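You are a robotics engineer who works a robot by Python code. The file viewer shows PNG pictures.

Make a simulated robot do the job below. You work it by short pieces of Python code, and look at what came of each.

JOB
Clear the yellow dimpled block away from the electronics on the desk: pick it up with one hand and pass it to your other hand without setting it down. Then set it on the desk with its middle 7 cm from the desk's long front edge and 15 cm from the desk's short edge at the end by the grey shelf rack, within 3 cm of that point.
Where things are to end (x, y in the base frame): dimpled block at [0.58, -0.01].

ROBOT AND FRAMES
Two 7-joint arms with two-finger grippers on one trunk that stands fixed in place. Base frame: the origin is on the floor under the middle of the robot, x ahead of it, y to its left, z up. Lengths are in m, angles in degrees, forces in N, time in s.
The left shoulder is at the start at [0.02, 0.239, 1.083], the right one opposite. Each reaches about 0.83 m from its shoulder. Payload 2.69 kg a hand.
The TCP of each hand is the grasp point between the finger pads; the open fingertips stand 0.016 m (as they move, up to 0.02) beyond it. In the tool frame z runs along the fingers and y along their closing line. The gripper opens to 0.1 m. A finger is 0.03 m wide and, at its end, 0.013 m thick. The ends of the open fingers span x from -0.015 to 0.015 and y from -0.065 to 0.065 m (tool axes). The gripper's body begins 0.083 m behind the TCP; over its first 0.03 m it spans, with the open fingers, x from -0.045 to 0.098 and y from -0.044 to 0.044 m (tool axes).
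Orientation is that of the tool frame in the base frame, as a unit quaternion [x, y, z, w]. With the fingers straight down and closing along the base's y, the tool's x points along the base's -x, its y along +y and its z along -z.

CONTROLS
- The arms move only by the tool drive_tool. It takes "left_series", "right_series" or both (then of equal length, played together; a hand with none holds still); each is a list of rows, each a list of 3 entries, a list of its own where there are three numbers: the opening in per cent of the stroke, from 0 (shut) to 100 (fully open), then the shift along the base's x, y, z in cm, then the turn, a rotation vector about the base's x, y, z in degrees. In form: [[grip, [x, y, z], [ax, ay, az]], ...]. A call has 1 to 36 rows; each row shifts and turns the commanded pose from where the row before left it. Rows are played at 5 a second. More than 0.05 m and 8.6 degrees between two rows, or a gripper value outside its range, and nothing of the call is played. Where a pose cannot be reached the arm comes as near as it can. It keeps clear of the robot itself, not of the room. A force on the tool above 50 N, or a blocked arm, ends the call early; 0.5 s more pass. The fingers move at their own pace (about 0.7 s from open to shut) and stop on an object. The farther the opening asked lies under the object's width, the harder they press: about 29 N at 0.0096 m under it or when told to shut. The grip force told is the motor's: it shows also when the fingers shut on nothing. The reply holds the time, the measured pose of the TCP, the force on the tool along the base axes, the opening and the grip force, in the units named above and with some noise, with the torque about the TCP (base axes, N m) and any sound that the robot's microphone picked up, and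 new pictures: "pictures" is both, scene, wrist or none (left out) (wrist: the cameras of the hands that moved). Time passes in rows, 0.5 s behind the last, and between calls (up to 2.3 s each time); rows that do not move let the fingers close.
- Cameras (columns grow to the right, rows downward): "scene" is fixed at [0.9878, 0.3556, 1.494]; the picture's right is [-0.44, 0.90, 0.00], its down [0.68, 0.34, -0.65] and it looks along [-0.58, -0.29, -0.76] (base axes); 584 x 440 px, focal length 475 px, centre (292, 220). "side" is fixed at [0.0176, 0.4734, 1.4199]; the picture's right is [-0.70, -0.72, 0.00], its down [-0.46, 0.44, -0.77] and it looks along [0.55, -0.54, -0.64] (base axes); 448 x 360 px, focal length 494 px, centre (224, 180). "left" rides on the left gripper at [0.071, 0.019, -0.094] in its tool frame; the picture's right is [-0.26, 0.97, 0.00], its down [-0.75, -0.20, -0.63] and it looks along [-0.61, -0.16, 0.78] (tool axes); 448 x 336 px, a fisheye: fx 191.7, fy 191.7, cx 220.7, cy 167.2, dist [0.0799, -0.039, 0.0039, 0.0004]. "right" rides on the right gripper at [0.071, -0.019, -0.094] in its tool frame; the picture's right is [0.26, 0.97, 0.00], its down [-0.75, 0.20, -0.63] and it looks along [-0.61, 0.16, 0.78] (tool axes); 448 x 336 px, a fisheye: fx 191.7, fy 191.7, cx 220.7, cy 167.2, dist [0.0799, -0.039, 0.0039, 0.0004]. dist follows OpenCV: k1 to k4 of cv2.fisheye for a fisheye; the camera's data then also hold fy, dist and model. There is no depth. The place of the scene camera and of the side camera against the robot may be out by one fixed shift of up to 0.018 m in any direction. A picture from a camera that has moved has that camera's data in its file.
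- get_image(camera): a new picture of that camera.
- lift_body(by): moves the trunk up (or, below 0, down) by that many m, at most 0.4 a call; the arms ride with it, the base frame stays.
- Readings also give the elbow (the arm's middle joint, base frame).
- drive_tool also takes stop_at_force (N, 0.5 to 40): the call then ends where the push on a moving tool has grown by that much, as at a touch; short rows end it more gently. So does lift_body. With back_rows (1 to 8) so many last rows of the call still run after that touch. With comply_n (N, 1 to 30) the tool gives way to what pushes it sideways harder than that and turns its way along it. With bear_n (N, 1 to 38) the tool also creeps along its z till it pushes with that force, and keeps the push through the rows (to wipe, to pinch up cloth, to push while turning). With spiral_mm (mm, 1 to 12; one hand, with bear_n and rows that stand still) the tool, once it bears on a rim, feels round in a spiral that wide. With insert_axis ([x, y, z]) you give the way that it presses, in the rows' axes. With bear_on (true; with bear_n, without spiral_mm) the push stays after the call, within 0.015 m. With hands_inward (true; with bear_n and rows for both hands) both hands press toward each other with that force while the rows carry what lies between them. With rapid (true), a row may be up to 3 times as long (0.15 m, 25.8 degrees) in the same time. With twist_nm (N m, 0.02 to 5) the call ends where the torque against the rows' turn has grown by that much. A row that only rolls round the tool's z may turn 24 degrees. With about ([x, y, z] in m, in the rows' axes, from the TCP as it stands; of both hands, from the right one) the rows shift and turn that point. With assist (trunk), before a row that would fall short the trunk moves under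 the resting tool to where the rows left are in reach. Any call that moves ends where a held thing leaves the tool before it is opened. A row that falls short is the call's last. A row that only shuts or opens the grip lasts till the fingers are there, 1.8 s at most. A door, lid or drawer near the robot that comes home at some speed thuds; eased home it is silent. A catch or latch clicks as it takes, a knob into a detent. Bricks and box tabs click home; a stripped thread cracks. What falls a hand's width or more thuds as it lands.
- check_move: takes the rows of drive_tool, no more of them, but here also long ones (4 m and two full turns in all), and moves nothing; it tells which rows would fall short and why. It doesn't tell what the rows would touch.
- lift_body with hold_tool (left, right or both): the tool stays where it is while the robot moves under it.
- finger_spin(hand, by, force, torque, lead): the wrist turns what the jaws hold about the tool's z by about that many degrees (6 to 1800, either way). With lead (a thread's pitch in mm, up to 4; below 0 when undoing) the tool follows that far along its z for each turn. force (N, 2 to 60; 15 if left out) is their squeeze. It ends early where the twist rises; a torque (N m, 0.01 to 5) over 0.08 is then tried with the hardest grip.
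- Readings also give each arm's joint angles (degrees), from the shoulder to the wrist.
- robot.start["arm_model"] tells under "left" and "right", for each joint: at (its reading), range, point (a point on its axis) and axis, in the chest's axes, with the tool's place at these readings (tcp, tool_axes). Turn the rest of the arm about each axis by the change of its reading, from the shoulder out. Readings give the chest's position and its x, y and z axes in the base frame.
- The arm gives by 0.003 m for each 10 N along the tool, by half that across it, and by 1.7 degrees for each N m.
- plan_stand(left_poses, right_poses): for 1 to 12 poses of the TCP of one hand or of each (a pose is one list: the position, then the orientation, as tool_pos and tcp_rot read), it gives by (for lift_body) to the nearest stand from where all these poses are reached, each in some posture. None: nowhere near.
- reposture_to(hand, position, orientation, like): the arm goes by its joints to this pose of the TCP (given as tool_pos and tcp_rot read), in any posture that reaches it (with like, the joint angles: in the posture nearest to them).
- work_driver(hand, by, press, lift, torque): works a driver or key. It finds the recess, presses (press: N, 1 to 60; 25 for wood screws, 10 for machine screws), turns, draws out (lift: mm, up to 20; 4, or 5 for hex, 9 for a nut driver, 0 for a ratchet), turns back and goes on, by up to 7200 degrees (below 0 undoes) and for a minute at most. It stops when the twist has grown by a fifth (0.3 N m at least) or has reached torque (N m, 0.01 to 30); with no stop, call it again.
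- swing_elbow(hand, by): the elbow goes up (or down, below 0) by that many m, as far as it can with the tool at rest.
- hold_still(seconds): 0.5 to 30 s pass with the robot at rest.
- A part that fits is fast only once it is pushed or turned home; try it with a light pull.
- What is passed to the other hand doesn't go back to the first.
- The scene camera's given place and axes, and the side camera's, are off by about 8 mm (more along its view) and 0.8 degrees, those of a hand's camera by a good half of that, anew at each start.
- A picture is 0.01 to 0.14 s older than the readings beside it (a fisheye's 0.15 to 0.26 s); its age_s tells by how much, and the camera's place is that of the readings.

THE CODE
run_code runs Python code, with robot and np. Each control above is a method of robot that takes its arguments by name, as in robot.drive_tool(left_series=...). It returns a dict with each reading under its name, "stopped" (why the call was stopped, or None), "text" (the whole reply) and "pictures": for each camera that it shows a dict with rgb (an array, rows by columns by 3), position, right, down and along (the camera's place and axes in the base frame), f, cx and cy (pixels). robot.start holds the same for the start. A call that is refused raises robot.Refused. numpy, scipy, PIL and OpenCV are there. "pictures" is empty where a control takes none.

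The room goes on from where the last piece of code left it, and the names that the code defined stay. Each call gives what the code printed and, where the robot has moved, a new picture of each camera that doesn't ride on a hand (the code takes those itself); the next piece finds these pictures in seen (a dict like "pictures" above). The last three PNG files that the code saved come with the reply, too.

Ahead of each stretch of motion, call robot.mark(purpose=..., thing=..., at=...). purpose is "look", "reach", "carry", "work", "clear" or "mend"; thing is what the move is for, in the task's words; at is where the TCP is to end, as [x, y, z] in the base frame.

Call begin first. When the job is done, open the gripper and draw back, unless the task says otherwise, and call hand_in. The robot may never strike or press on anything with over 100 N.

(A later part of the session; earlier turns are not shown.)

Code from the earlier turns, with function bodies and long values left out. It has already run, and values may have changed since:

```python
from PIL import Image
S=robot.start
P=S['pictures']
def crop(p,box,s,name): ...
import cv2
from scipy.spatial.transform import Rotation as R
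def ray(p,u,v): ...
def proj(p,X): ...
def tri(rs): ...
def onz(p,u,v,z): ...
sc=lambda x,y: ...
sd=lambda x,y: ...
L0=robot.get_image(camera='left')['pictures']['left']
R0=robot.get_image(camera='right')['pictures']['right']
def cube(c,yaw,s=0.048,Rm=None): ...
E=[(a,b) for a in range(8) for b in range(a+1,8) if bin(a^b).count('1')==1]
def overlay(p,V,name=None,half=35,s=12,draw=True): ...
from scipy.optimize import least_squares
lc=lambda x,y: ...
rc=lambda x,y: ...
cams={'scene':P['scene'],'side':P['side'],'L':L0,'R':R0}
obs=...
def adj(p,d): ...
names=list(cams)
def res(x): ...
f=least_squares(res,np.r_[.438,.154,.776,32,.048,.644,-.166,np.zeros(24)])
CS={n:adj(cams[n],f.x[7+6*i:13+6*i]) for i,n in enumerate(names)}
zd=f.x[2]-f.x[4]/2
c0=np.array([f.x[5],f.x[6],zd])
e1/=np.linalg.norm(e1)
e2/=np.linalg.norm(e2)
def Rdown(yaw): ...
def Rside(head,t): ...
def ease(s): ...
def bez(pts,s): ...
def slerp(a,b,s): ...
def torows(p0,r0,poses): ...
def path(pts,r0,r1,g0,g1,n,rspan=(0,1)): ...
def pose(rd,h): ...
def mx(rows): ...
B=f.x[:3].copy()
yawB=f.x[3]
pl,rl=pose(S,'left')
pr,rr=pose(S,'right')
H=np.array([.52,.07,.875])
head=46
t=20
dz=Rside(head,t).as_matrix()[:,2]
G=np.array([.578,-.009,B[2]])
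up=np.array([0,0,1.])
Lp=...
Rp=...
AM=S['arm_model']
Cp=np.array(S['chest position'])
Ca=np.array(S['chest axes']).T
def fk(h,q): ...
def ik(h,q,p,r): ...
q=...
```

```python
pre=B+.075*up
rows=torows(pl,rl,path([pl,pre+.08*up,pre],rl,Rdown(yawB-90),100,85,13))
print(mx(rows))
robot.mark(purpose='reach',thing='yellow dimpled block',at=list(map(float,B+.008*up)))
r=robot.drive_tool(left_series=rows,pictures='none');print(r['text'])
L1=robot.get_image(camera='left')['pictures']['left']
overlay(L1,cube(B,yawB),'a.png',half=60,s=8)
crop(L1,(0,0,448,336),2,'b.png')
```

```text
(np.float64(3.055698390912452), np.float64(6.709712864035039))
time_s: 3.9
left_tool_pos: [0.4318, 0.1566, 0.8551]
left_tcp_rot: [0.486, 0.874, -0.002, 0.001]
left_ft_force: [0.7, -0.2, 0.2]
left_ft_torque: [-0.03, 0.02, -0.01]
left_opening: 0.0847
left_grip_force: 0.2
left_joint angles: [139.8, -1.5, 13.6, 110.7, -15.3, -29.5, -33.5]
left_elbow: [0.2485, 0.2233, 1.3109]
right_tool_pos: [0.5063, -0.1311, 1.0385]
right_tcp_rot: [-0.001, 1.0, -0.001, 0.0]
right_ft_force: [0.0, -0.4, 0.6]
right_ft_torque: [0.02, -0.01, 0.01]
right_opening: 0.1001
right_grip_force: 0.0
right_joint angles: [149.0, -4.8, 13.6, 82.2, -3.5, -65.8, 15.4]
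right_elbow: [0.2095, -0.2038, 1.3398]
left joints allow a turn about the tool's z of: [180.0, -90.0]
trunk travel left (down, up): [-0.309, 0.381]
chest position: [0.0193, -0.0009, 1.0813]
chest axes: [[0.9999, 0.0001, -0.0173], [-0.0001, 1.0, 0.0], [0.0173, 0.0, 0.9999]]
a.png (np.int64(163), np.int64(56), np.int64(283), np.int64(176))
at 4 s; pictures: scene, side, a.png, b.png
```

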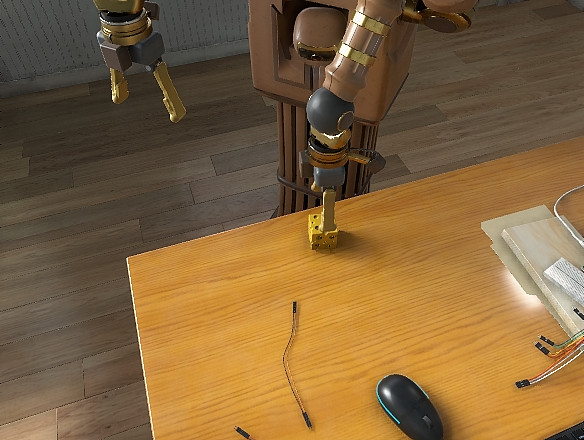

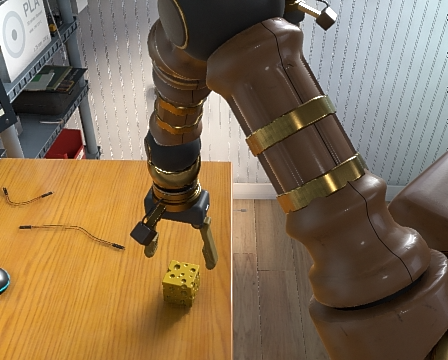

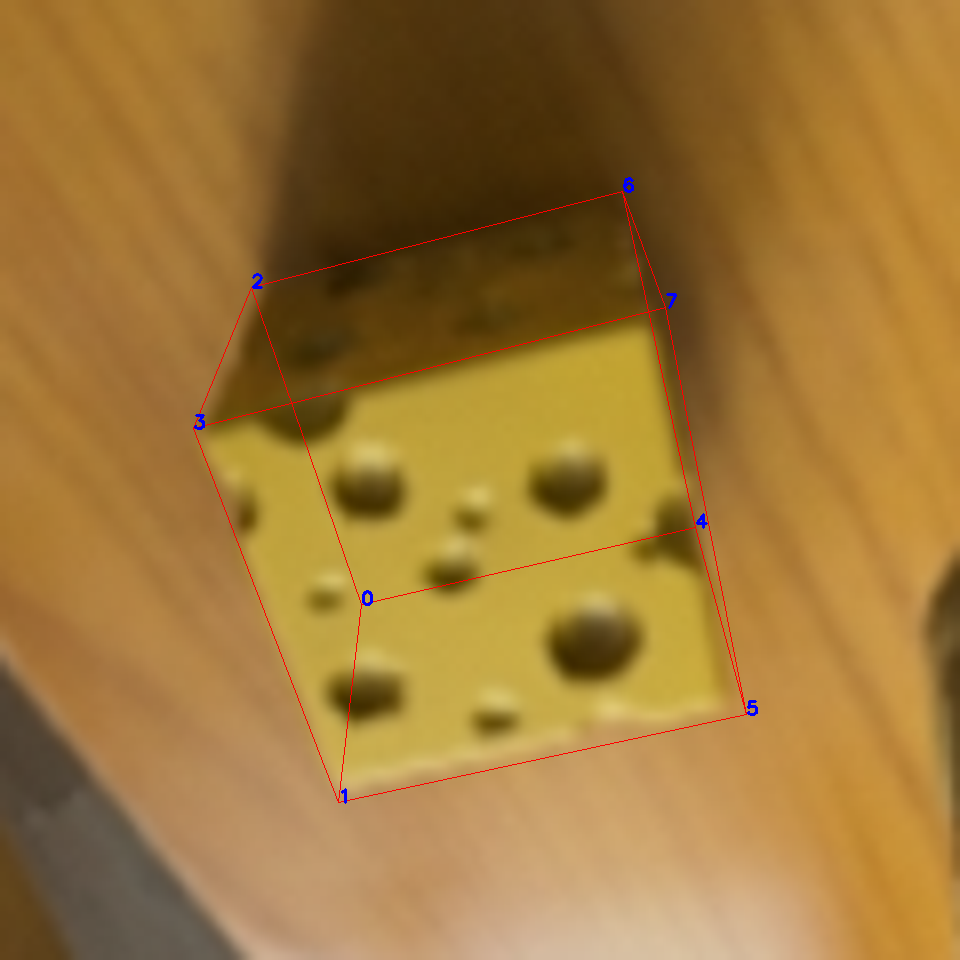

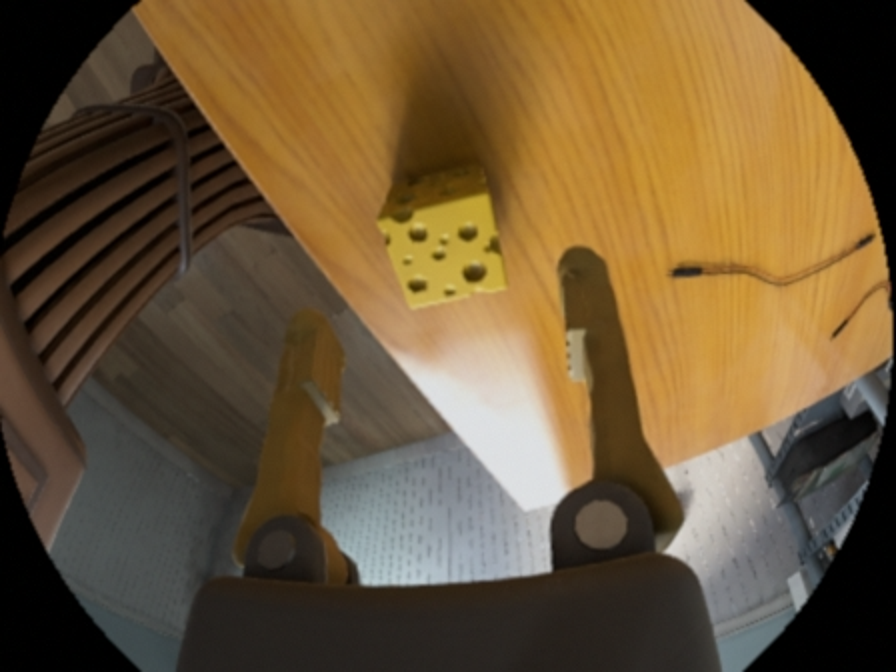

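```python
l1=lambda x,y:(163+x/8-.5,56+y/8-.5)
cams['L1']=L1
obs2=obs+[('L1',1,l1(345,790)),('L1',3,l1(205,435)),('L1',7,l1(645,322)),('L1',5,l1(727,706)),('L1',2,l1(268,288)),('L1',6,l1(620,198)),('L1',8,(523/2-.5,511/2-.5))]
mount={'scene':0,'side':1,'L':2,'L1':2,'R':3}
def adjc(p,d):
    M=np.array([p['right'],p['down'],p['along']]).T
    return adj(p,np.r_[M@d[:3],M@d[3:]])
def res2(x):
    V=np.vstack([cube(x[:3],x[3],x[4]),[x[5],x[6],x[2]-x[4]/2]])
    r=[];D=x[7:].reshape(4,6)
    cs={n:adjc(cams[n],D[i]) for n,i in mount.items()}
    for n,i,uv in obs2: r+=list((proj(cs[n],V[i])[0]-uv)/0.6)
    for i in range(4):
        sp,sa=(0.009,np.radians(.6)) if i<2 else (0.003,np.radians(.35))
        r+=list(D[i,:3]/sp)+list(D[i,3:]/sa)
    return np.array(r)
f2=least_squares(res2,np.r_[f.x[:7],np.zeros(24)])
print(f2.x[:7]);D=f2.x[7:].reshape(4,6);print(D);print(f2.fun.round(1))
print(np.sqrt(np.diag(np.linalg.inv(f2.jac.T@f2.jac)))[:7])
# finger model over the pictures
def fingers(p,rot,op):
    out=[]
    for s in(-1,1):
        a=np.arcsin((op/2-.024)/.078)
        V=np.array([[i*.015,j,k] for i in(-1,1) for j in(0,.013) for k in(-.016,.019)])
        W=np.stack([V[:,0],s*(op/2+V[:,1]*np.cos(a)+V[:,2]*np.sin(a)),V[:,2]*np.cos(a)-V[:,1]*np.sin(a)],1)
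        out.append(rot.apply(W)+p)
    return out
def over2(p,Vs,name,half,s):
    c=proj(p,np.vstack(Vs)).mean(0).round().astype(int)
    box=tuple(int(v) for v in (c[0]-half,c[1]-half,c[0]+half,c[1]+half))
    im=np.array(Image.fromarray(p['rgb']).crop(box).resize((2*half*s,2*half*s),Image.BICUBIC))
    for V in Vs:
        q=((proj(p,V)-np.array(box[:2])+.5)*s).round().astype(int)
        for a,b in E: cv2.line(im,tuple(map(int,q[a])),tuple(map(int,q[b])),(255,0,0),1)
    Image.fromarray(im).save(name);print(name,box)
p1,r1=pose(r,'left');Vs=fingers(p1,r1,.0847)+[cube(f2.x[:3],f2.x[3],f2.x[4])]
over2(adjc(L1,D[2]),Vs,'a.png',110,4);over2(adjc(seen['scene'],D[0]),Vs,'b.png',45,10);over2(adjc(seen['side'],D[1]),Vs,'c.png',55,8)
```

```text
[ 0.4325  0.1591  0.7765 31.733   0.0484  0.6309 -0.1613]
[[ 0.0045  0.0012  0.0084  0.0007  0.0092  0.0201]
 [-0.0007  0.0026 -0.0132  0.0061  0.0085 -0.0024]
 [ 0.0019 -0.0033 -0.0086 -0.0032 -0.0089 -0.0041]
 [-0.0005  0.0009  0.0066 -0.0055 -0.0052 -0.0031]]
[-0.5  0.5  0.4 -0.5  0.8  0.1 -0.1  0.2 -0.3 -0.  -0.7  0.3  0.4  0.
 -0.2  0.4 -0.4  0.4 -1.2 -0.2  0.1 -0.2  0.9 -0.1  0.1 -0.5  0.  -0.1
 -0.1  0.3 -0.  -0.4 -0.  -0.5  0.7  0.5  0.5 -0.3 -0.6 -0.4 -0.9  0.
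 -0.3  0.5 -0.4 -0.4  0.4 -0.6  0.4 -0.3 -1.5  0.2  0.6  0.5 -0.7 -0.6
  0.  -0.7  1.3 -0.6  0.9 -0.3 -1.2  1.5 -0.8  1.2  1.3  0.5  0.5  0.1
  0.9  0.1  0.9  1.9 -0.1  0.3 -1.5  0.6  0.8 -0.2  0.6 -1.1 -2.9 -0.5
 -1.5 -0.7 -0.2  0.3  2.2 -0.9 -0.8 -0.5]
[0.0011 0.0011 0.0032 0.3864 0.0004 0.0025 0.0029]
a.png (114, 40, 334, 260)
b.png (278, 167, 368, 257)
c.png (126, 206, 236, 316)
at 4 s; pictures: a.png, b.png, c.png
```

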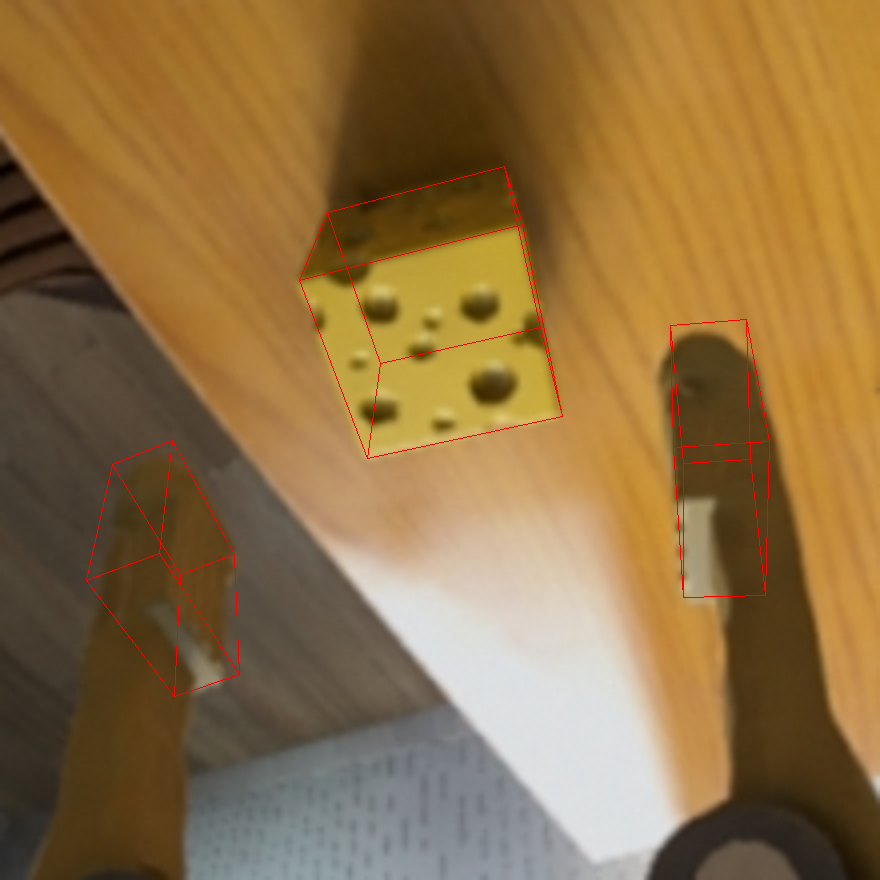

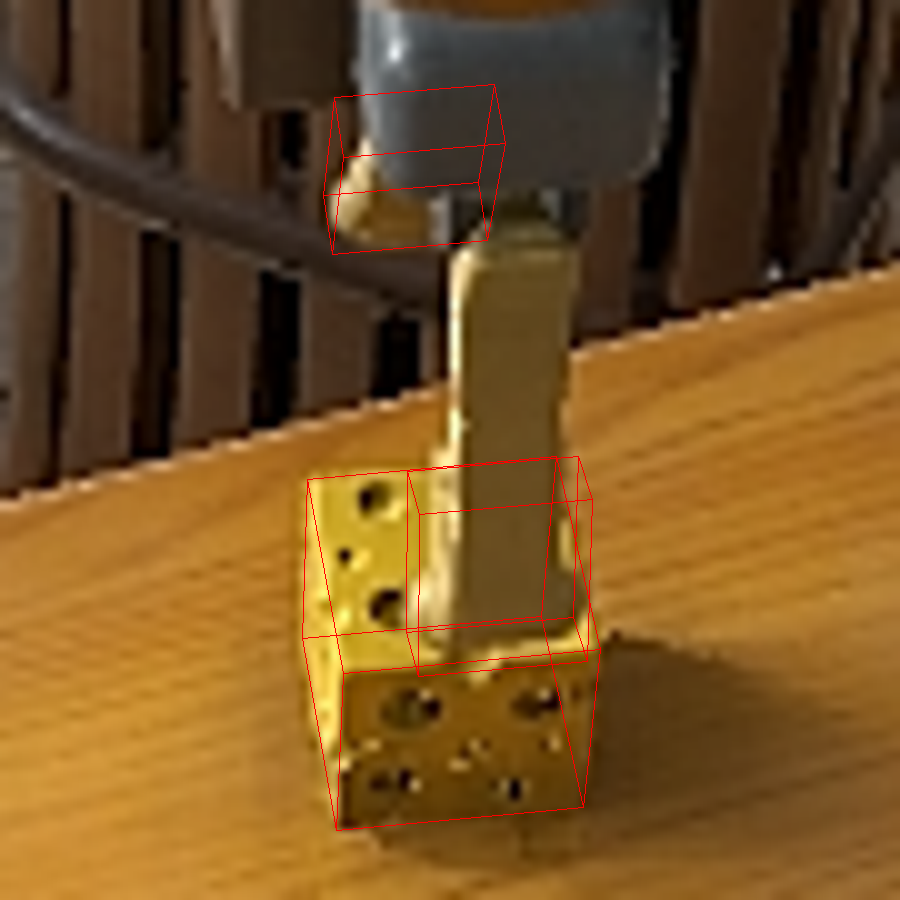

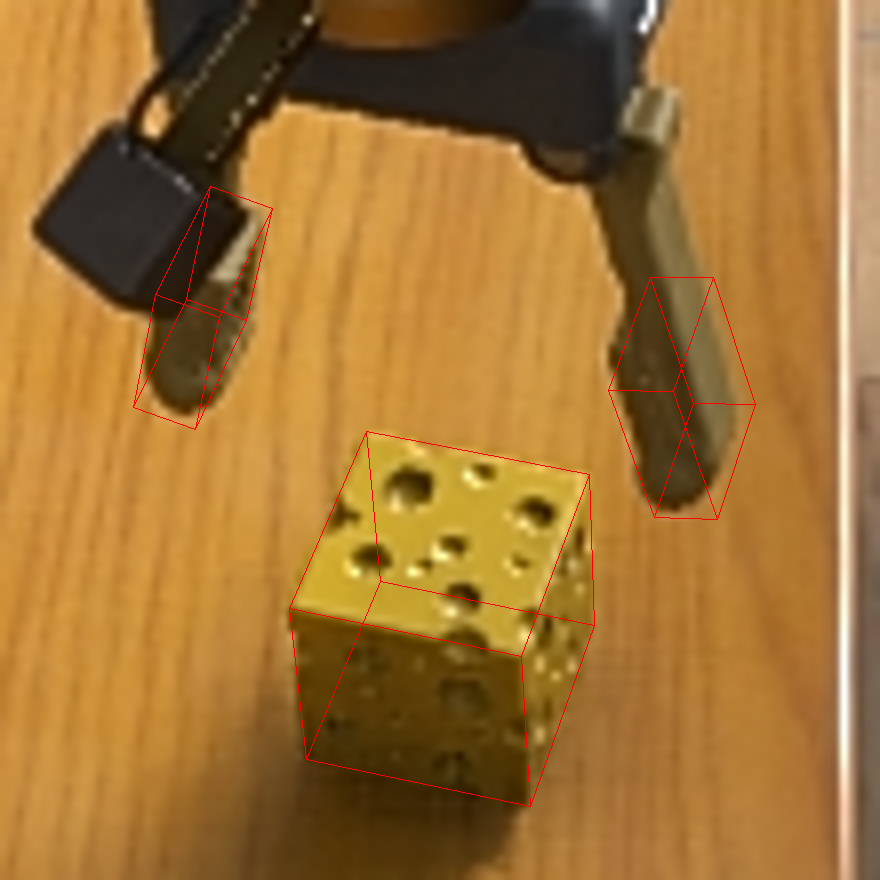

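```python
B=f2.x[:3].copy();yawB=f2.x[3]
gp=B+.008*up
ps=path([p1,np.r_[gp[:2],.83],gp],r1,Rdown(yawB-90),85,72,6)
rows=torows(p1,r1,ps)+[[37,[0,0,0],[0,0,0]]]
robot.mark(purpose='reach',thing='yellow dimpled block',at=list(map(float,gp)))
r=robot.drive_tool(left_series=rows,pictures='none');print(r['text'])
L2=robot.get_image(camera='left')['pictures']['left']
sc2=robot.get_image(camera='scene')['pictures']['scene'];sd2=robot.get_image(camera='side')['pictures']['side']
p2,r2=pose(r,'left');Vs=fingers(p2,r2,r['left_opening'])+[cube(B,yawB,.0484)]
over2(adjc(L2,D[2]),Vs,'a.png',110,4);over2(adjc(sc2,D[0]),Vs,'b.png',45,10);over2(adjc(sd2,D[1]),Vs,'c.png',55,8)
```

```text
time_s: 6.0
left_tool_pos: [0.432, 0.1598, 0.7855]
left_tcp_rot: [0.486, 0.874, -0.001, -0.001]
left_ft_force: [-0.1, -0.7, 0.5]
left_ft_torque: [-0.03, 0.03, -0.01]
left_opening: 0.05
left_grip_force: 28.3
left_joint angles: [129.2, -4.2, 10.9, 108.3, -16.5, -20.9, -32.6]
left_elbow: [0.2894, 0.212, 1.2646]
right_tool_pos: [0.5063, -0.1311, 1.0385]
right_tcp_rot: [-0.001, 1.0, -0.001, 0.0]
right_ft_force: [-0.7, 0.4, 0.5]
right_ft_torque: [0.04, 0.01, -0.01]
right_opening: 0.1001
right_grip_force: 0.1
right_joint angles: [149.0, -4.8, 13.6, 82.2, -3.5, -65.8, 15.4]
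right_elbow: [0.2095, -0.2038, 1.3398]
left joints allow a turn about the tool's z of: [180.0, -90.0]
trunk travel left (down, up): [-0.309, 0.381]
chest position: [0.0193, -0.0009, 1.0813]
chest axes: [[0.9999, 0.0001, -0.0173], [-0.0001, 1.0, 0.0], [0.0173, 0.0, 0.9999]]
a.png (112, 53, 332, 273)
b.png (278, 184, 368, 274)
c.png (126, 226, 236, 336)
at 6 s; pictures: scene, side, a.png, b.png, c.png
```

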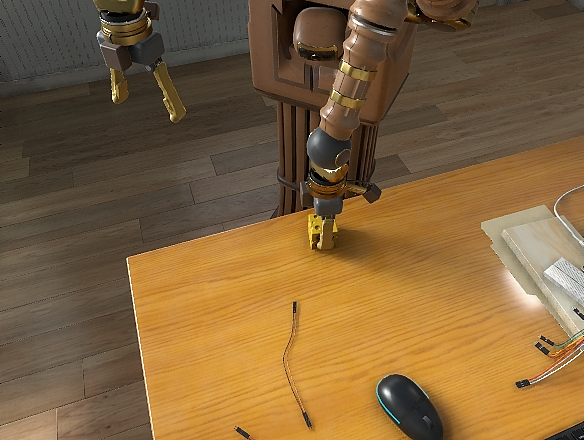

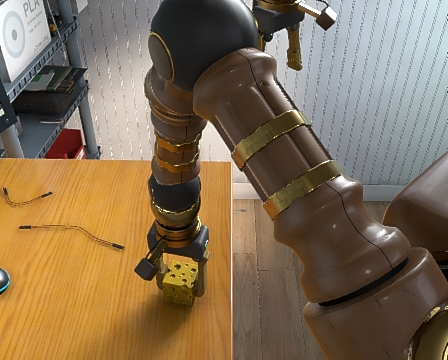

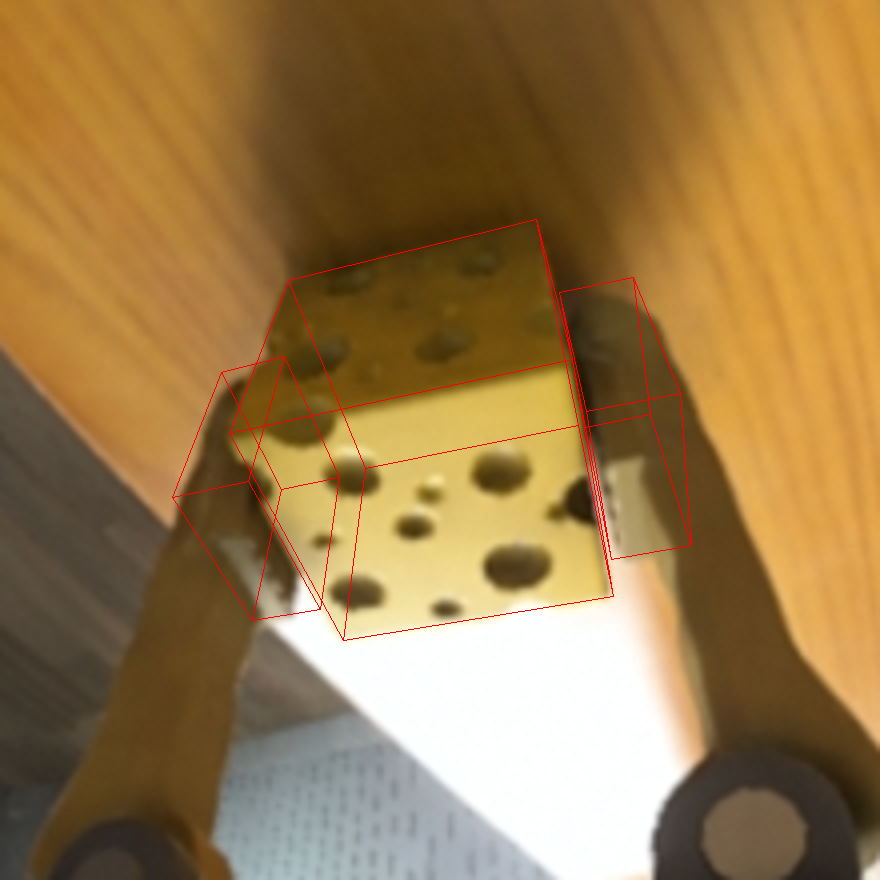

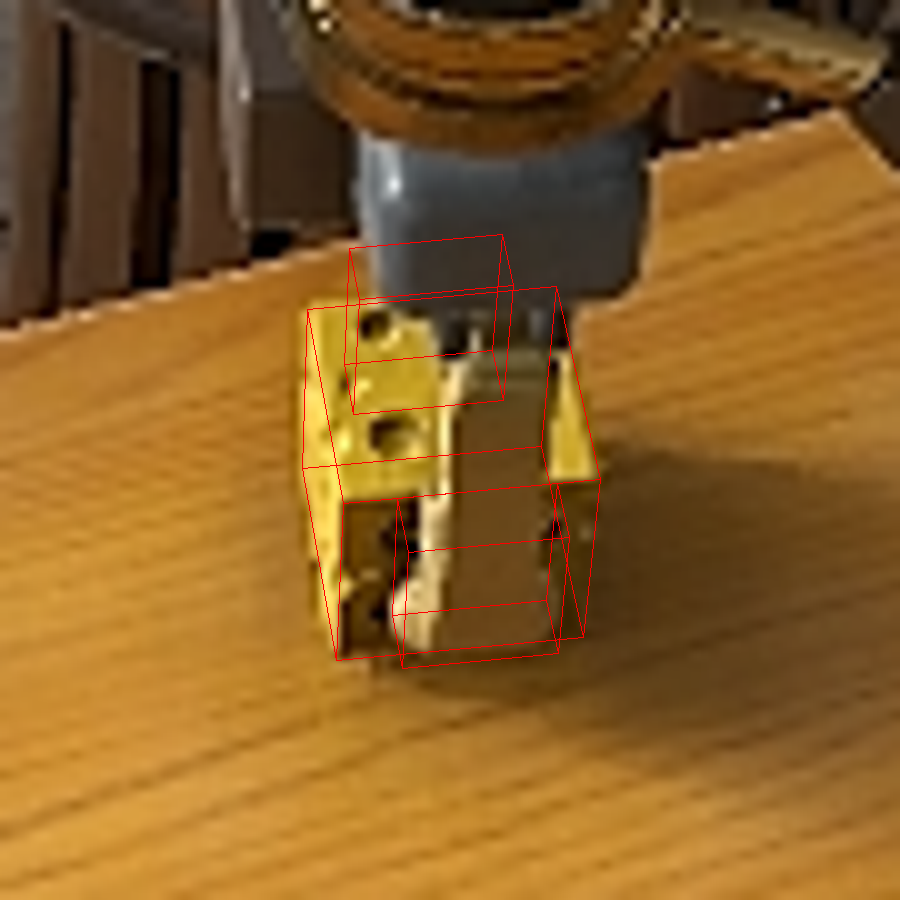

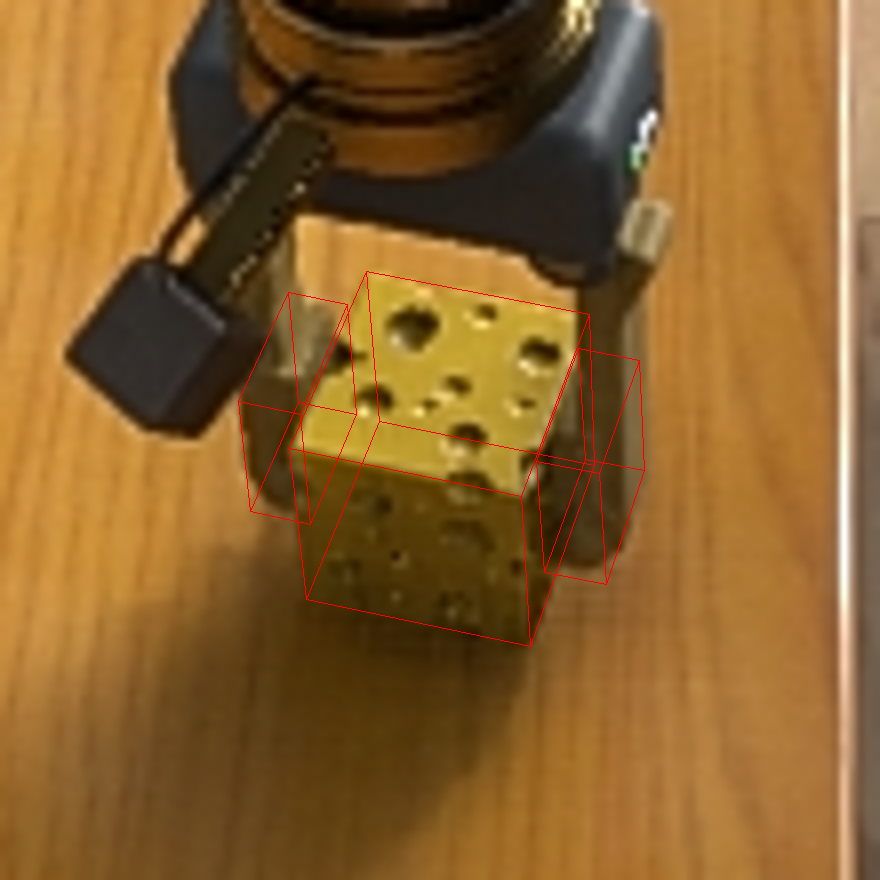

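```python
from scipy.spatial import cKDTree
def boxpts(lo,hi,st=.004):
    return np.stack(np.meshgrid(*[np.linspace(a,b,max(2,int((b-a)/st)+1)) for a,b in zip(lo,hi)]),-1).reshape(-1,3)
def handpts(op):
    o=[boxpts((-.025,-.044,-.125),(.025,.044,-.083)),boxpts((-.046,-.02,-.125),(-.025,.02,-.083)),boxpts((.025,-.04,-.125),(.098,.04,-.083),.008),boxpts((-.045,-.045,-.25),(.045,.045,-.125),.01)]
    for s in(-1,1):
        F=np.vstack([boxpts((-.015,0,-.018),(.015,.014,.02),.002),boxpts((-.01,.004,-.08),(.01,.016,-.018),.002),boxpts((-.02,-.004,-.083),(.02,.02,-.07),.003)])
        F[:,1]=s*(F[:,1]+.024+(op/2-.024)*(F[:,2]+.078)/.078);o.append(F)
    return np.vstack(o)
def gap(a,b):
    A=a[2].apply(handpts(max(a[0],50)/1000))+a[1];Bq=b[2].apply(handpts(max(b[0],50)/1000))+b[1]
    return cKDTree(A).query(Bq)[0].min()
pr,rr=pose(r,'right')
HL=H+.009*up
n=16
Lp=path([p2,p2+.09*up,HL],r2,Rdown(head-90),37,37,12);Lp+=[Lp[-1]]*(n-12)
preR=H-.075*dz
Rp=path([pr,H-.135*dz,preR],rr,Rside(head,t),100,80,n)
print([round(gap(a,b),3) for a,b in zip(Lp,Rp)])
print('in',[round(gap(Lp[-1],(76,H-d*dz,Rside(head,t))),3) for d in(.06,.04,.02,.005)],'closed',gap(Lp[-1],(50,H-.005*dz,Rside(head,t))))
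print('out',[round(gap((66,HL+d*up,Rdown(head-90)),(50,H-.005*dz,Rside(head,t))),3) for d in(0,.02,.04,.06,.08,.1)])
lr=torows(p2,r2,Lp);rrw=torows(pr,rr,Rp);print(mx(lr),mx(rrw))
ck=robot.check_move(left_series=lr,right_series=rrw)['text'];print(ck)
if min(gap(a,b) for a,b in zip(Lp,Rp))>.02 and 'every row is in reach' in ck:
    robot.mark(purpose='carry',thing='yellow dimpled block',at=list(map(float,HL)))
    r=robot.drive_tool(left_series=lr,right_series=rrw,pictures='none');print(r['text'])
    R3=robot.get_image(camera='right')['pictures']['right'];L3=robot.get_image(camera='left')['pictures']['left']
    sc3=robot.get_image(camera='scene')['pictures']['scene']
    p3,r3=pose(r,'left');q3,s3=pose(r,'right')
    Bt=r2.inv().apply(B-p2);Bt[1]=0
    Vs=fingers(p3,r3,r['left_opening'])+fingers(q3,s3,r['right_opening'])+[cube(p3+r3.apply(Bt),0,.049,r3.as_matrix())]
    over2(adjc(R3,D[3]),Vs,'a.png',110,4);over2(adjc(sc3,D[0]),Vs,'b.png',55,8);over2(adjc(L3,D[2]),Vs,'c.png',150,3)
```

```text
[np.float64(0.171), np.float64(0.162), np.float64(0.147), np.float64(0.127), np.float64(0.103), np.float64(0.077), np.float64(0.056), np.float64(0.035), np.float64(0.028), np.float64(0.027), np.float64(0.029), np.float64(0.033), np.float64(0.032), np.float64(0.031), np.float64(0.031), np.float64(0.031)]
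in [np.float64(0.025), np.float64(0.022), np.float64(0.02), np.float64(0.02)] closed 0.009786091211295901
out [np.float64(0.013), np.float64(0.013), np.float64(0.013), np.float64(0.016), np.float64(0.018), np.float64(0.024)]
(np.float64(2.1607993689369365), np.float64(1.752948552999413)) (np.float64(2.289743404665351), np.float64(7.656919590377608))
every row is in reach
time_s: 10.6
left_tool_pos: [0.5211, 0.0681, 0.8827]
left_tcp_rot: [0.378, 0.926, 0.002, -0.002]
left_ft_force: [-0.5, -0.8, -0.2]
left_ft_torque: [0.01, 0.0, 0.01]
left_opening: 0.05
left_grip_force: 29.3
left_joint angles: [131.3, -12.0, 16.3, 81.0, -6.7, -48.7, -20.5]
left_elbow: [0.2701, 0.162, 1.2695]
right_tool_pos: [0.4697, 0.0202, 0.9013]
right_tcp_rot: [-0.32, 0.755, 0.224, 0.526]
right_ft_force: [-0.2, -0.2, 0.1]
right_ft_torque: [0.01, 0.0, 0.0]
right_opening: 0.0815
right_grip_force: 0.2
right_joint angles: [130.0, -6.9, 19.9, 125.2, -24.8, 61.0, -8.8]
right_elbow: [0.284, -0.1909, 1.2665]
left joints allow a turn about the tool's z of: [180.0, -20.0]
right joints allow a turn about the tool's z of: [350.0, -20.0]
trunk travel left (down, up): [-0.309, 0.381]
chest position: [0.0194, -0.0009, 1.0813]
chest axes: [[0.9998, 0.0, -0.0174], [0.0, 1.0, 0.0], [0.0174, 0.0, 0.9998]]
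a.png (109, 21, 329, 241)
b.png (196, 143, 306, 253)
c.png (30, 27, 330, 327)
at 11 s; pictures: scene, side, a.png, b.png, c.png
```

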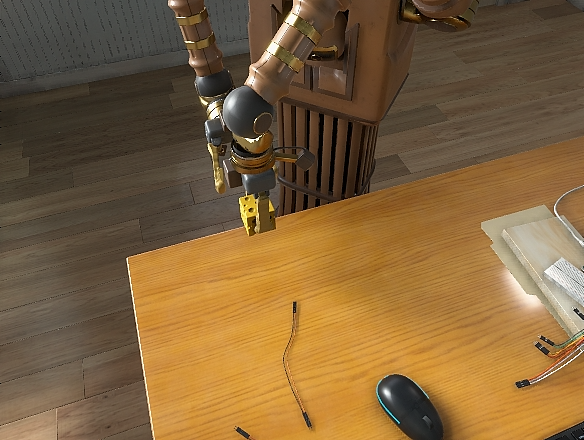

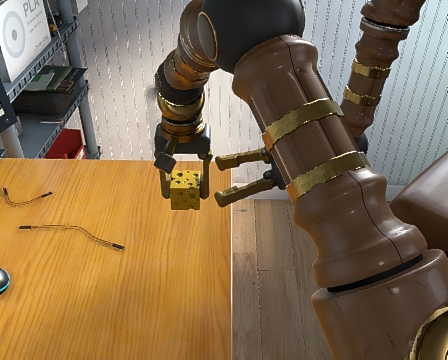

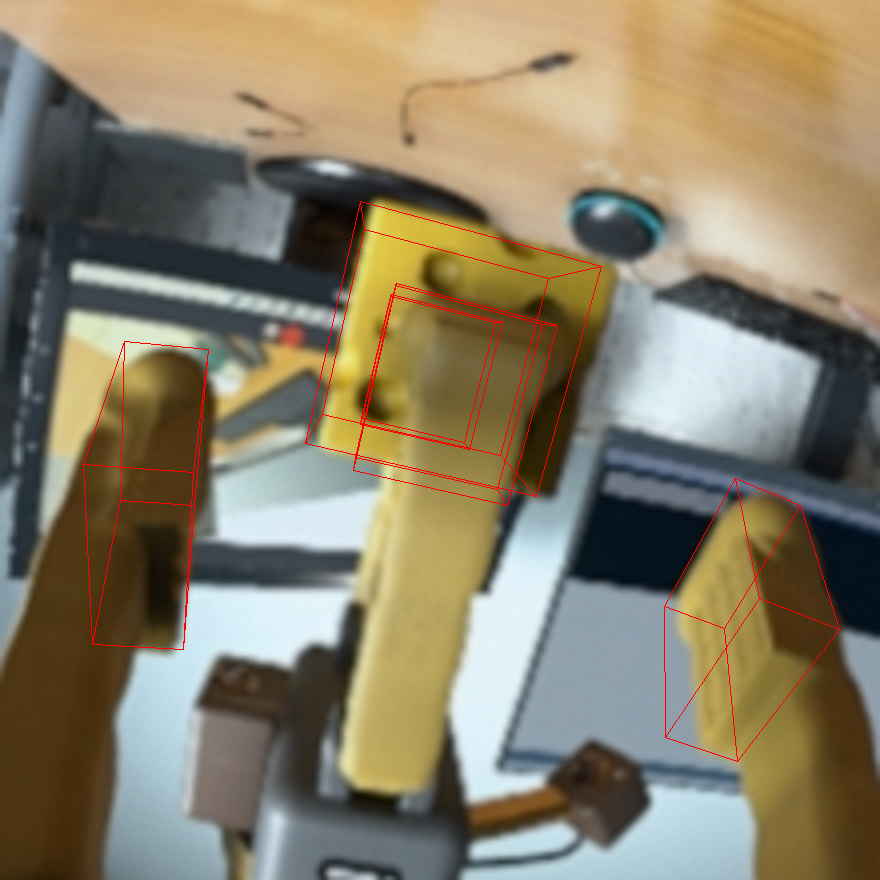

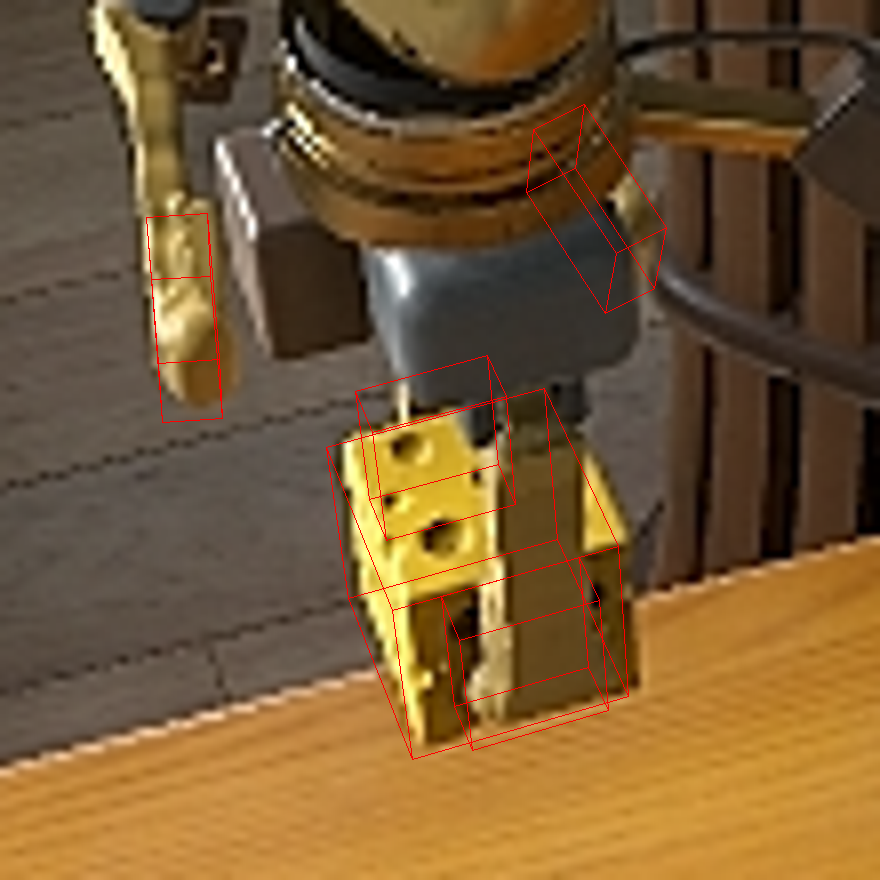

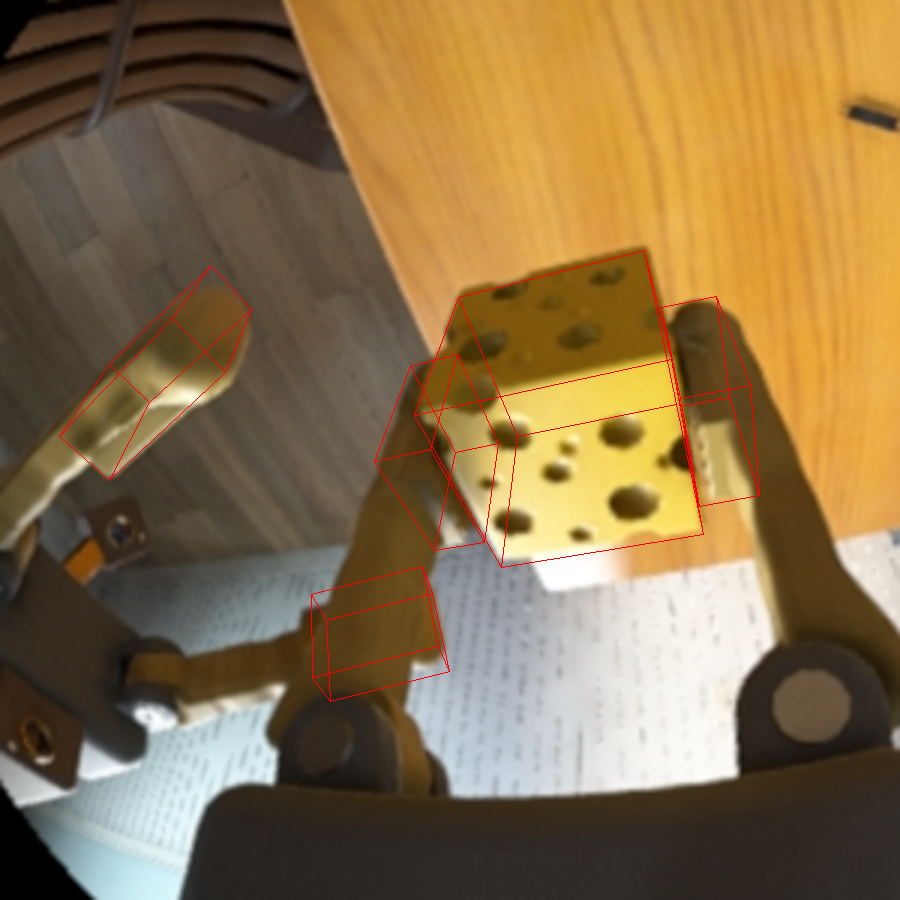

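```python
Bh=p3+r3.apply(Bt);yt=s3.as_matrix()[:,1]
tg=Bh+.0013*yt-.005*dz
print(Bh,tg)
rows=torows(q3,s3,path([q3,tg-.035*dz,tg],s3,s3,80,70,7))+[[37,[0,0,0],[0,0,0]]]
ck=robot.check_move(right_series=rows)['text'];print(ck)
if 'every row is in reach' in ck:
    robot.mark(purpose='reach',thing='yellow dimpled block',at=list(map(float,tg)))
    r=robot.drive_tool(right_series=rows,pictures='none');print(r['text'])
    R4=robot.get_image(camera='right')['pictures']['right'];L4=robot.get_image(camera='left')['pictures']['left']
    sd4=robot.get_image(camera='side')['pictures']['side']
    p4,r4=pose(r,'left');q4,s4=pose(r,'right')
    crop(R4,(80,20,360,300),3,'a.png');crop(L4,(50,30,350,330),3,'b.png');crop(sd4,(140,110,280,230),7,'c.png')
```

```text
[0.5217 0.0675 0.8737] [0.5175 0.065  0.8754]
every row is in reach
time_s: 13.4
left_tool_pos: [0.5198, 0.0682, 0.8836]
left_tcp_rot: [0.378, 0.926, 0.002, -0.002]
left_ft_force: [0.4, 0.1, 1.1]
left_ft_torque: [0.0, 0.0, 0.0]
left_opening: 0.05
left_grip_force: 28.6
left_joint angles: [131.4, -12.0, 16.3, 80.9, -6.6, -48.8, -20.5]
left_elbow: [0.2752, 0.1633, 1.2697]
right_tool_pos: [0.5158, 0.0636, 0.8747]
right_tcp_rot: [-0.32, 0.754, 0.223, 0.528]
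right_ft_force: [0.3, 0.4, 0.5]
right_ft_torque: [0.01, 0.0, 0.02]
right_opening: 0.0497
right_grip_force: 29.2
right_joint angles: [122.4, -10.7, 22.2, 109.9, -22.5, 53.7, -8.6]
right_elbow: [0.2983, -0.1686, 1.2266]
right joints allow a turn about the tool's z of: [350.0, -10.0]
trunk travel left (down, up): [-0.309, 0.381]
chest position: [0.0194, -0.0009, 1.0808]
chest axes: [[0.9998, 0.0, -0.0174], [0.0, 1.0, 0.0], [0.0174, 0.0, 0.9998]]
at 13 s; pictures: scene, side, a.png, b.png, c.png
```

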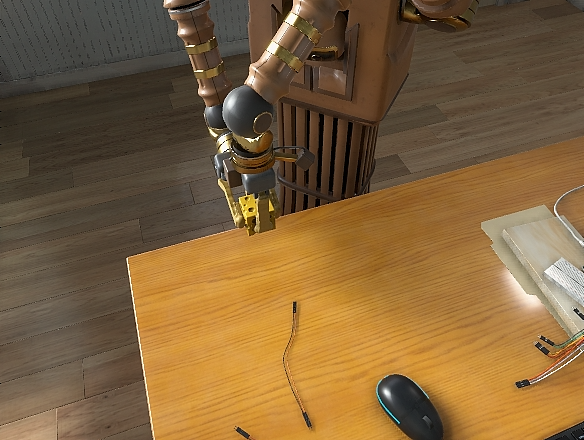

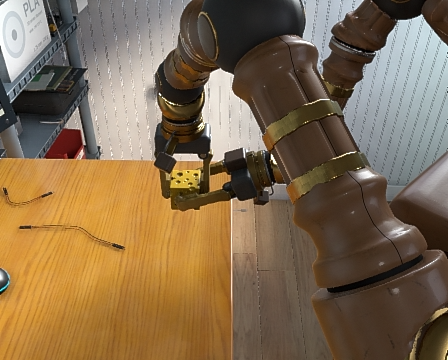

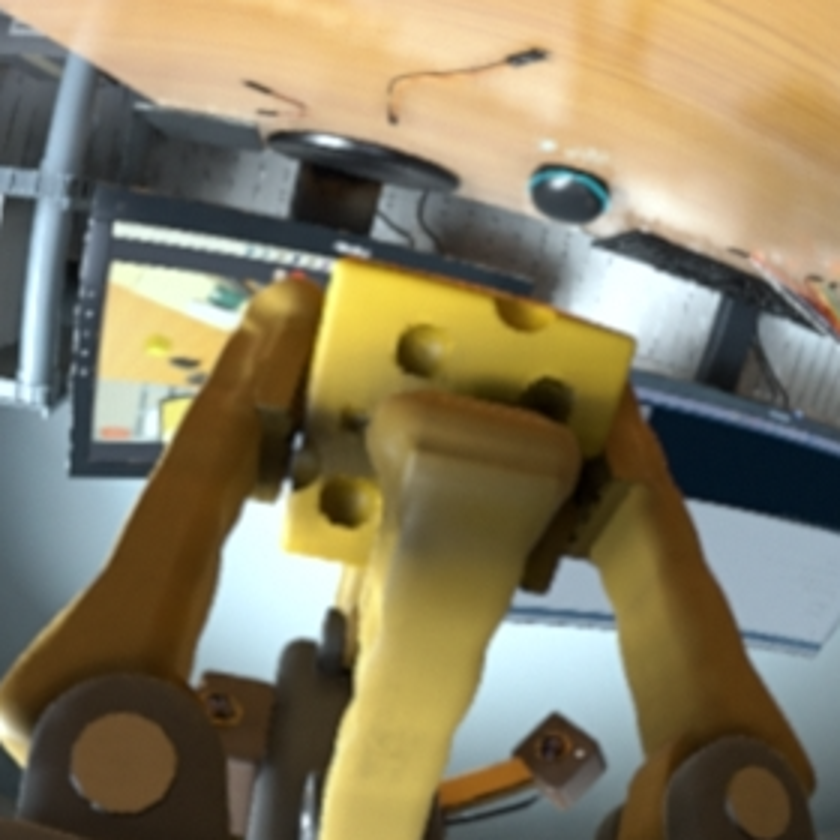

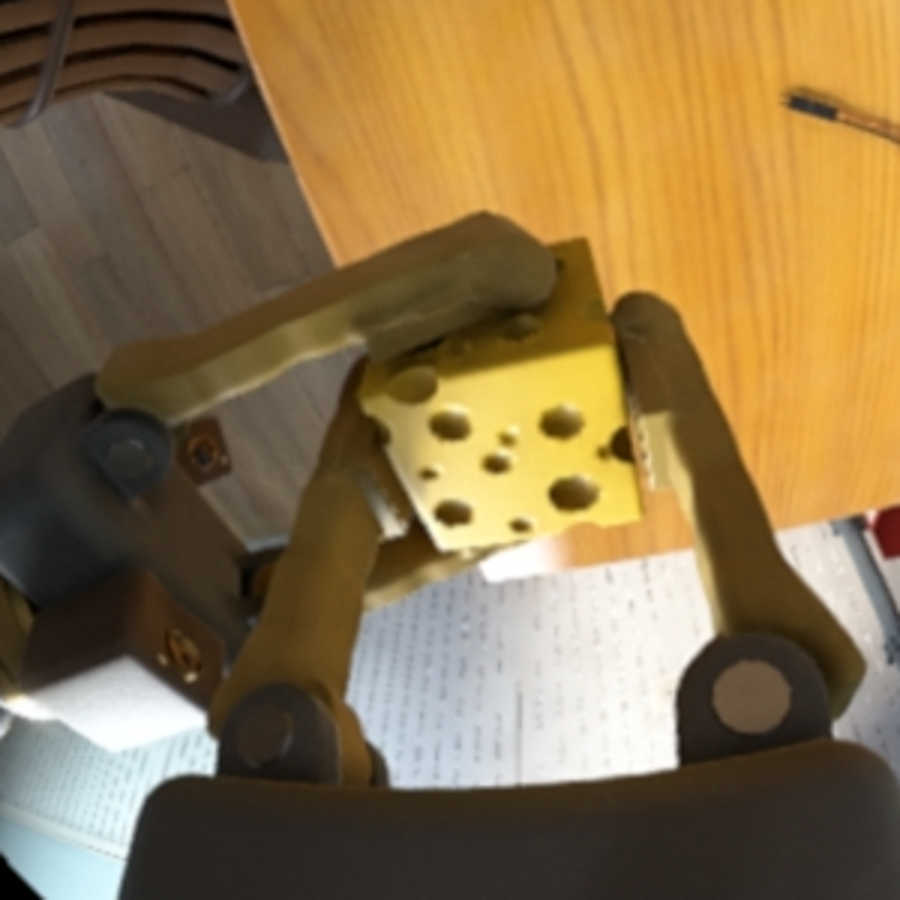

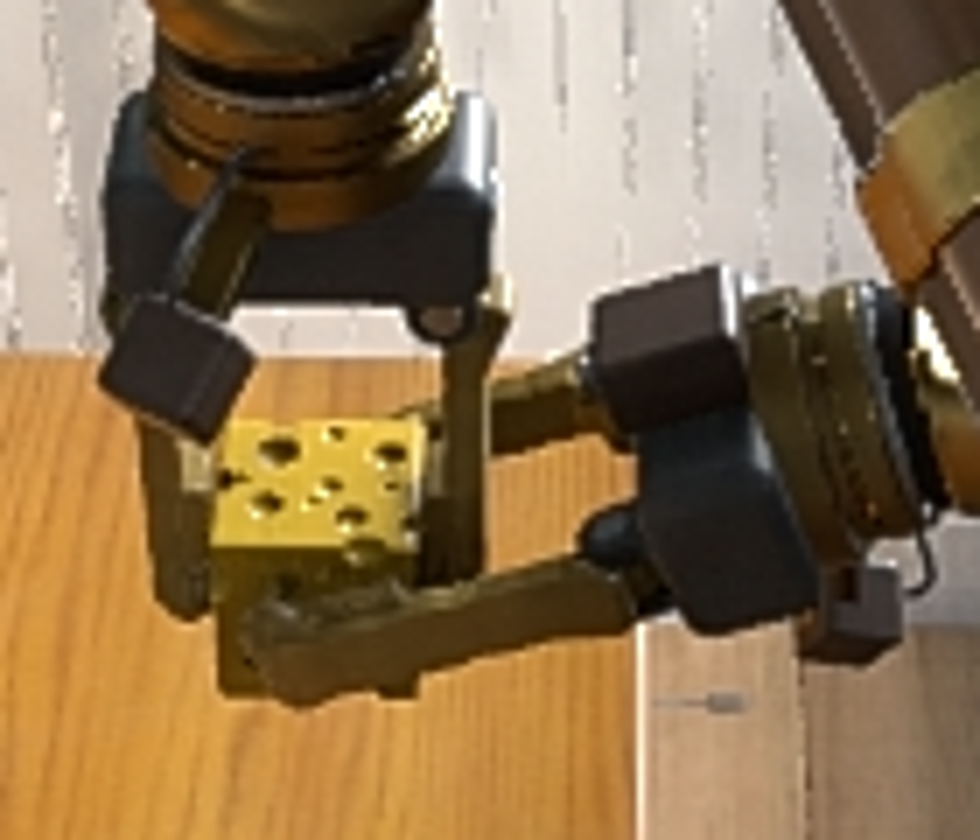

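```python
Bh=p4+r4.apply(Bt);Br=s4.inv().apply(Bh-q4);Rrel=s4.inv()*r4*r2.inv()*R.from_euler('z',yawB,degrees=True)
print(Br)
end=np.array([.49,.20,1.02])
Lp=path([p4,p4+.07*up,p4+.13*up,p4+[0,.02,.14],end],r4,r4,66,66,10)
print([round(float(gap(a,(50,q4,s4))),3) for a in Lp]);print(np.array([a[1]-p4 for a in Lp]))
rows=[[66,[0,0,0],[0,0,0]]]+torows(p4,r4,Lp);print(mx(rows))
if mx(rows)[0]>4.5:
    Lp=path([p4,p4+.07*up,p4+.13*up,p4+[0,.02,.14],end],r4,r4,66,66,12);rows=[[66,[0,0,0],[0,0,0]]]+torows(p4,r4,Lp)
ck=robot.check_move(left_series=rows)['text'];print(ck)
if 'every row is in reach' in ck and min(gap(a,(50,q4,s4)) for a in Lp)>.008:
    robot.mark(purpose='clear',thing='yellow dimpled block',at=list(map(float,end)))
    r=robot.drive_tool(left_series=rows,pictures='none');print(r['text'])
    R5=robot.get_image(camera='right')['pictures']['right'];L5=robot.get_image(camera='left')['pictures']['left']
    sc5=robot.get_image(camera='scene')['pictures']['scene']
    q5,s5=pose(r,'right')
    Vs=fingers(q5,s5,r['right_opening'])+[cube(q5+s5.apply(Br),0,.049,(s5*Rrel).as_matrix())]
    over2(adjc(R5,D[3]),Vs,'a.png',110,4);over2(adjc(sc5,D[0]),Vs,'b.png',45,10);crop(L5,(0,0,448,336),2,'c.png')
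```

```text
[-0.002  -0.0005  0.0058]
[0.012, 0.013, 0.017, 0.022, 0.038, 0.057, 0.075, 0.099, 0.122, 0.128]
[[-0.      0.      0.0078]
 [-0.      0.0001  0.0283]
 [-0.0001  0.0009  0.0562]
 [-0.0005  0.0043  0.0853]
 [-0.0019  0.0132  0.1098]
 [-0.0053  0.0309  0.1262]
 [-0.0113  0.0581  0.1344]
 [-0.0192  0.0909  0.1369]
 [-0.0266  0.1197  0.1367]
 [-0.0298  0.1318  0.1364]]
(np.float64(3.384858641300575), np.float64(0.0))
every row is in reach
time_s: 16.4
left_tool_pos: [0.4899, 0.2018, 1.0197]
left_tcp_rot: [0.375, 0.927, 0.001, -0.001]
left_ft_force: [0.3, 0.0, -0.6]
left_ft_torque: [-0.02, 0.0, -0.01]
left_opening: 0.0652
left_grip_force: 0.0
left_joint angles: [151.3, 4.4, 11.4, 91.4, -11.0, -60.5, -30.8]
left_elbow: [0.199, 0.2584, 1.3498]
right_tool_pos: [0.5158, 0.0632, 0.8751]
right_tcp_rot: [-0.319, 0.754, 0.222, 0.529]
right_ft_force: [0.8, -0.8, -0.4]
right_ft_torque: [-0.01, -0.01, 0.04]
right_opening: 0.0497
right_grip_force: 28.7
right_joint angles: [122.5, -10.7, 22.2, 110.0, -22.5, 53.7, -8.6]
right_elbow: [0.2983, -0.1686, 1.2266]
left joints allow a turn about the tool's z of: [170.0, -120.0]
trunk travel left (down, up): [-0.309, 0.381]
chest position: [0.0194, -0.0009, 1.0808]
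chest axes: [[0.9998, 0.0, -0.0173], [0.0, 1.0, 0.0], [0.0173, 0.0, 0.9998]]
a.png (110, 49, 330, 269)
b.png (210, 167, 300, 257)
at 16 s; pictures: scene, side, a.png, b.png, c.png
```

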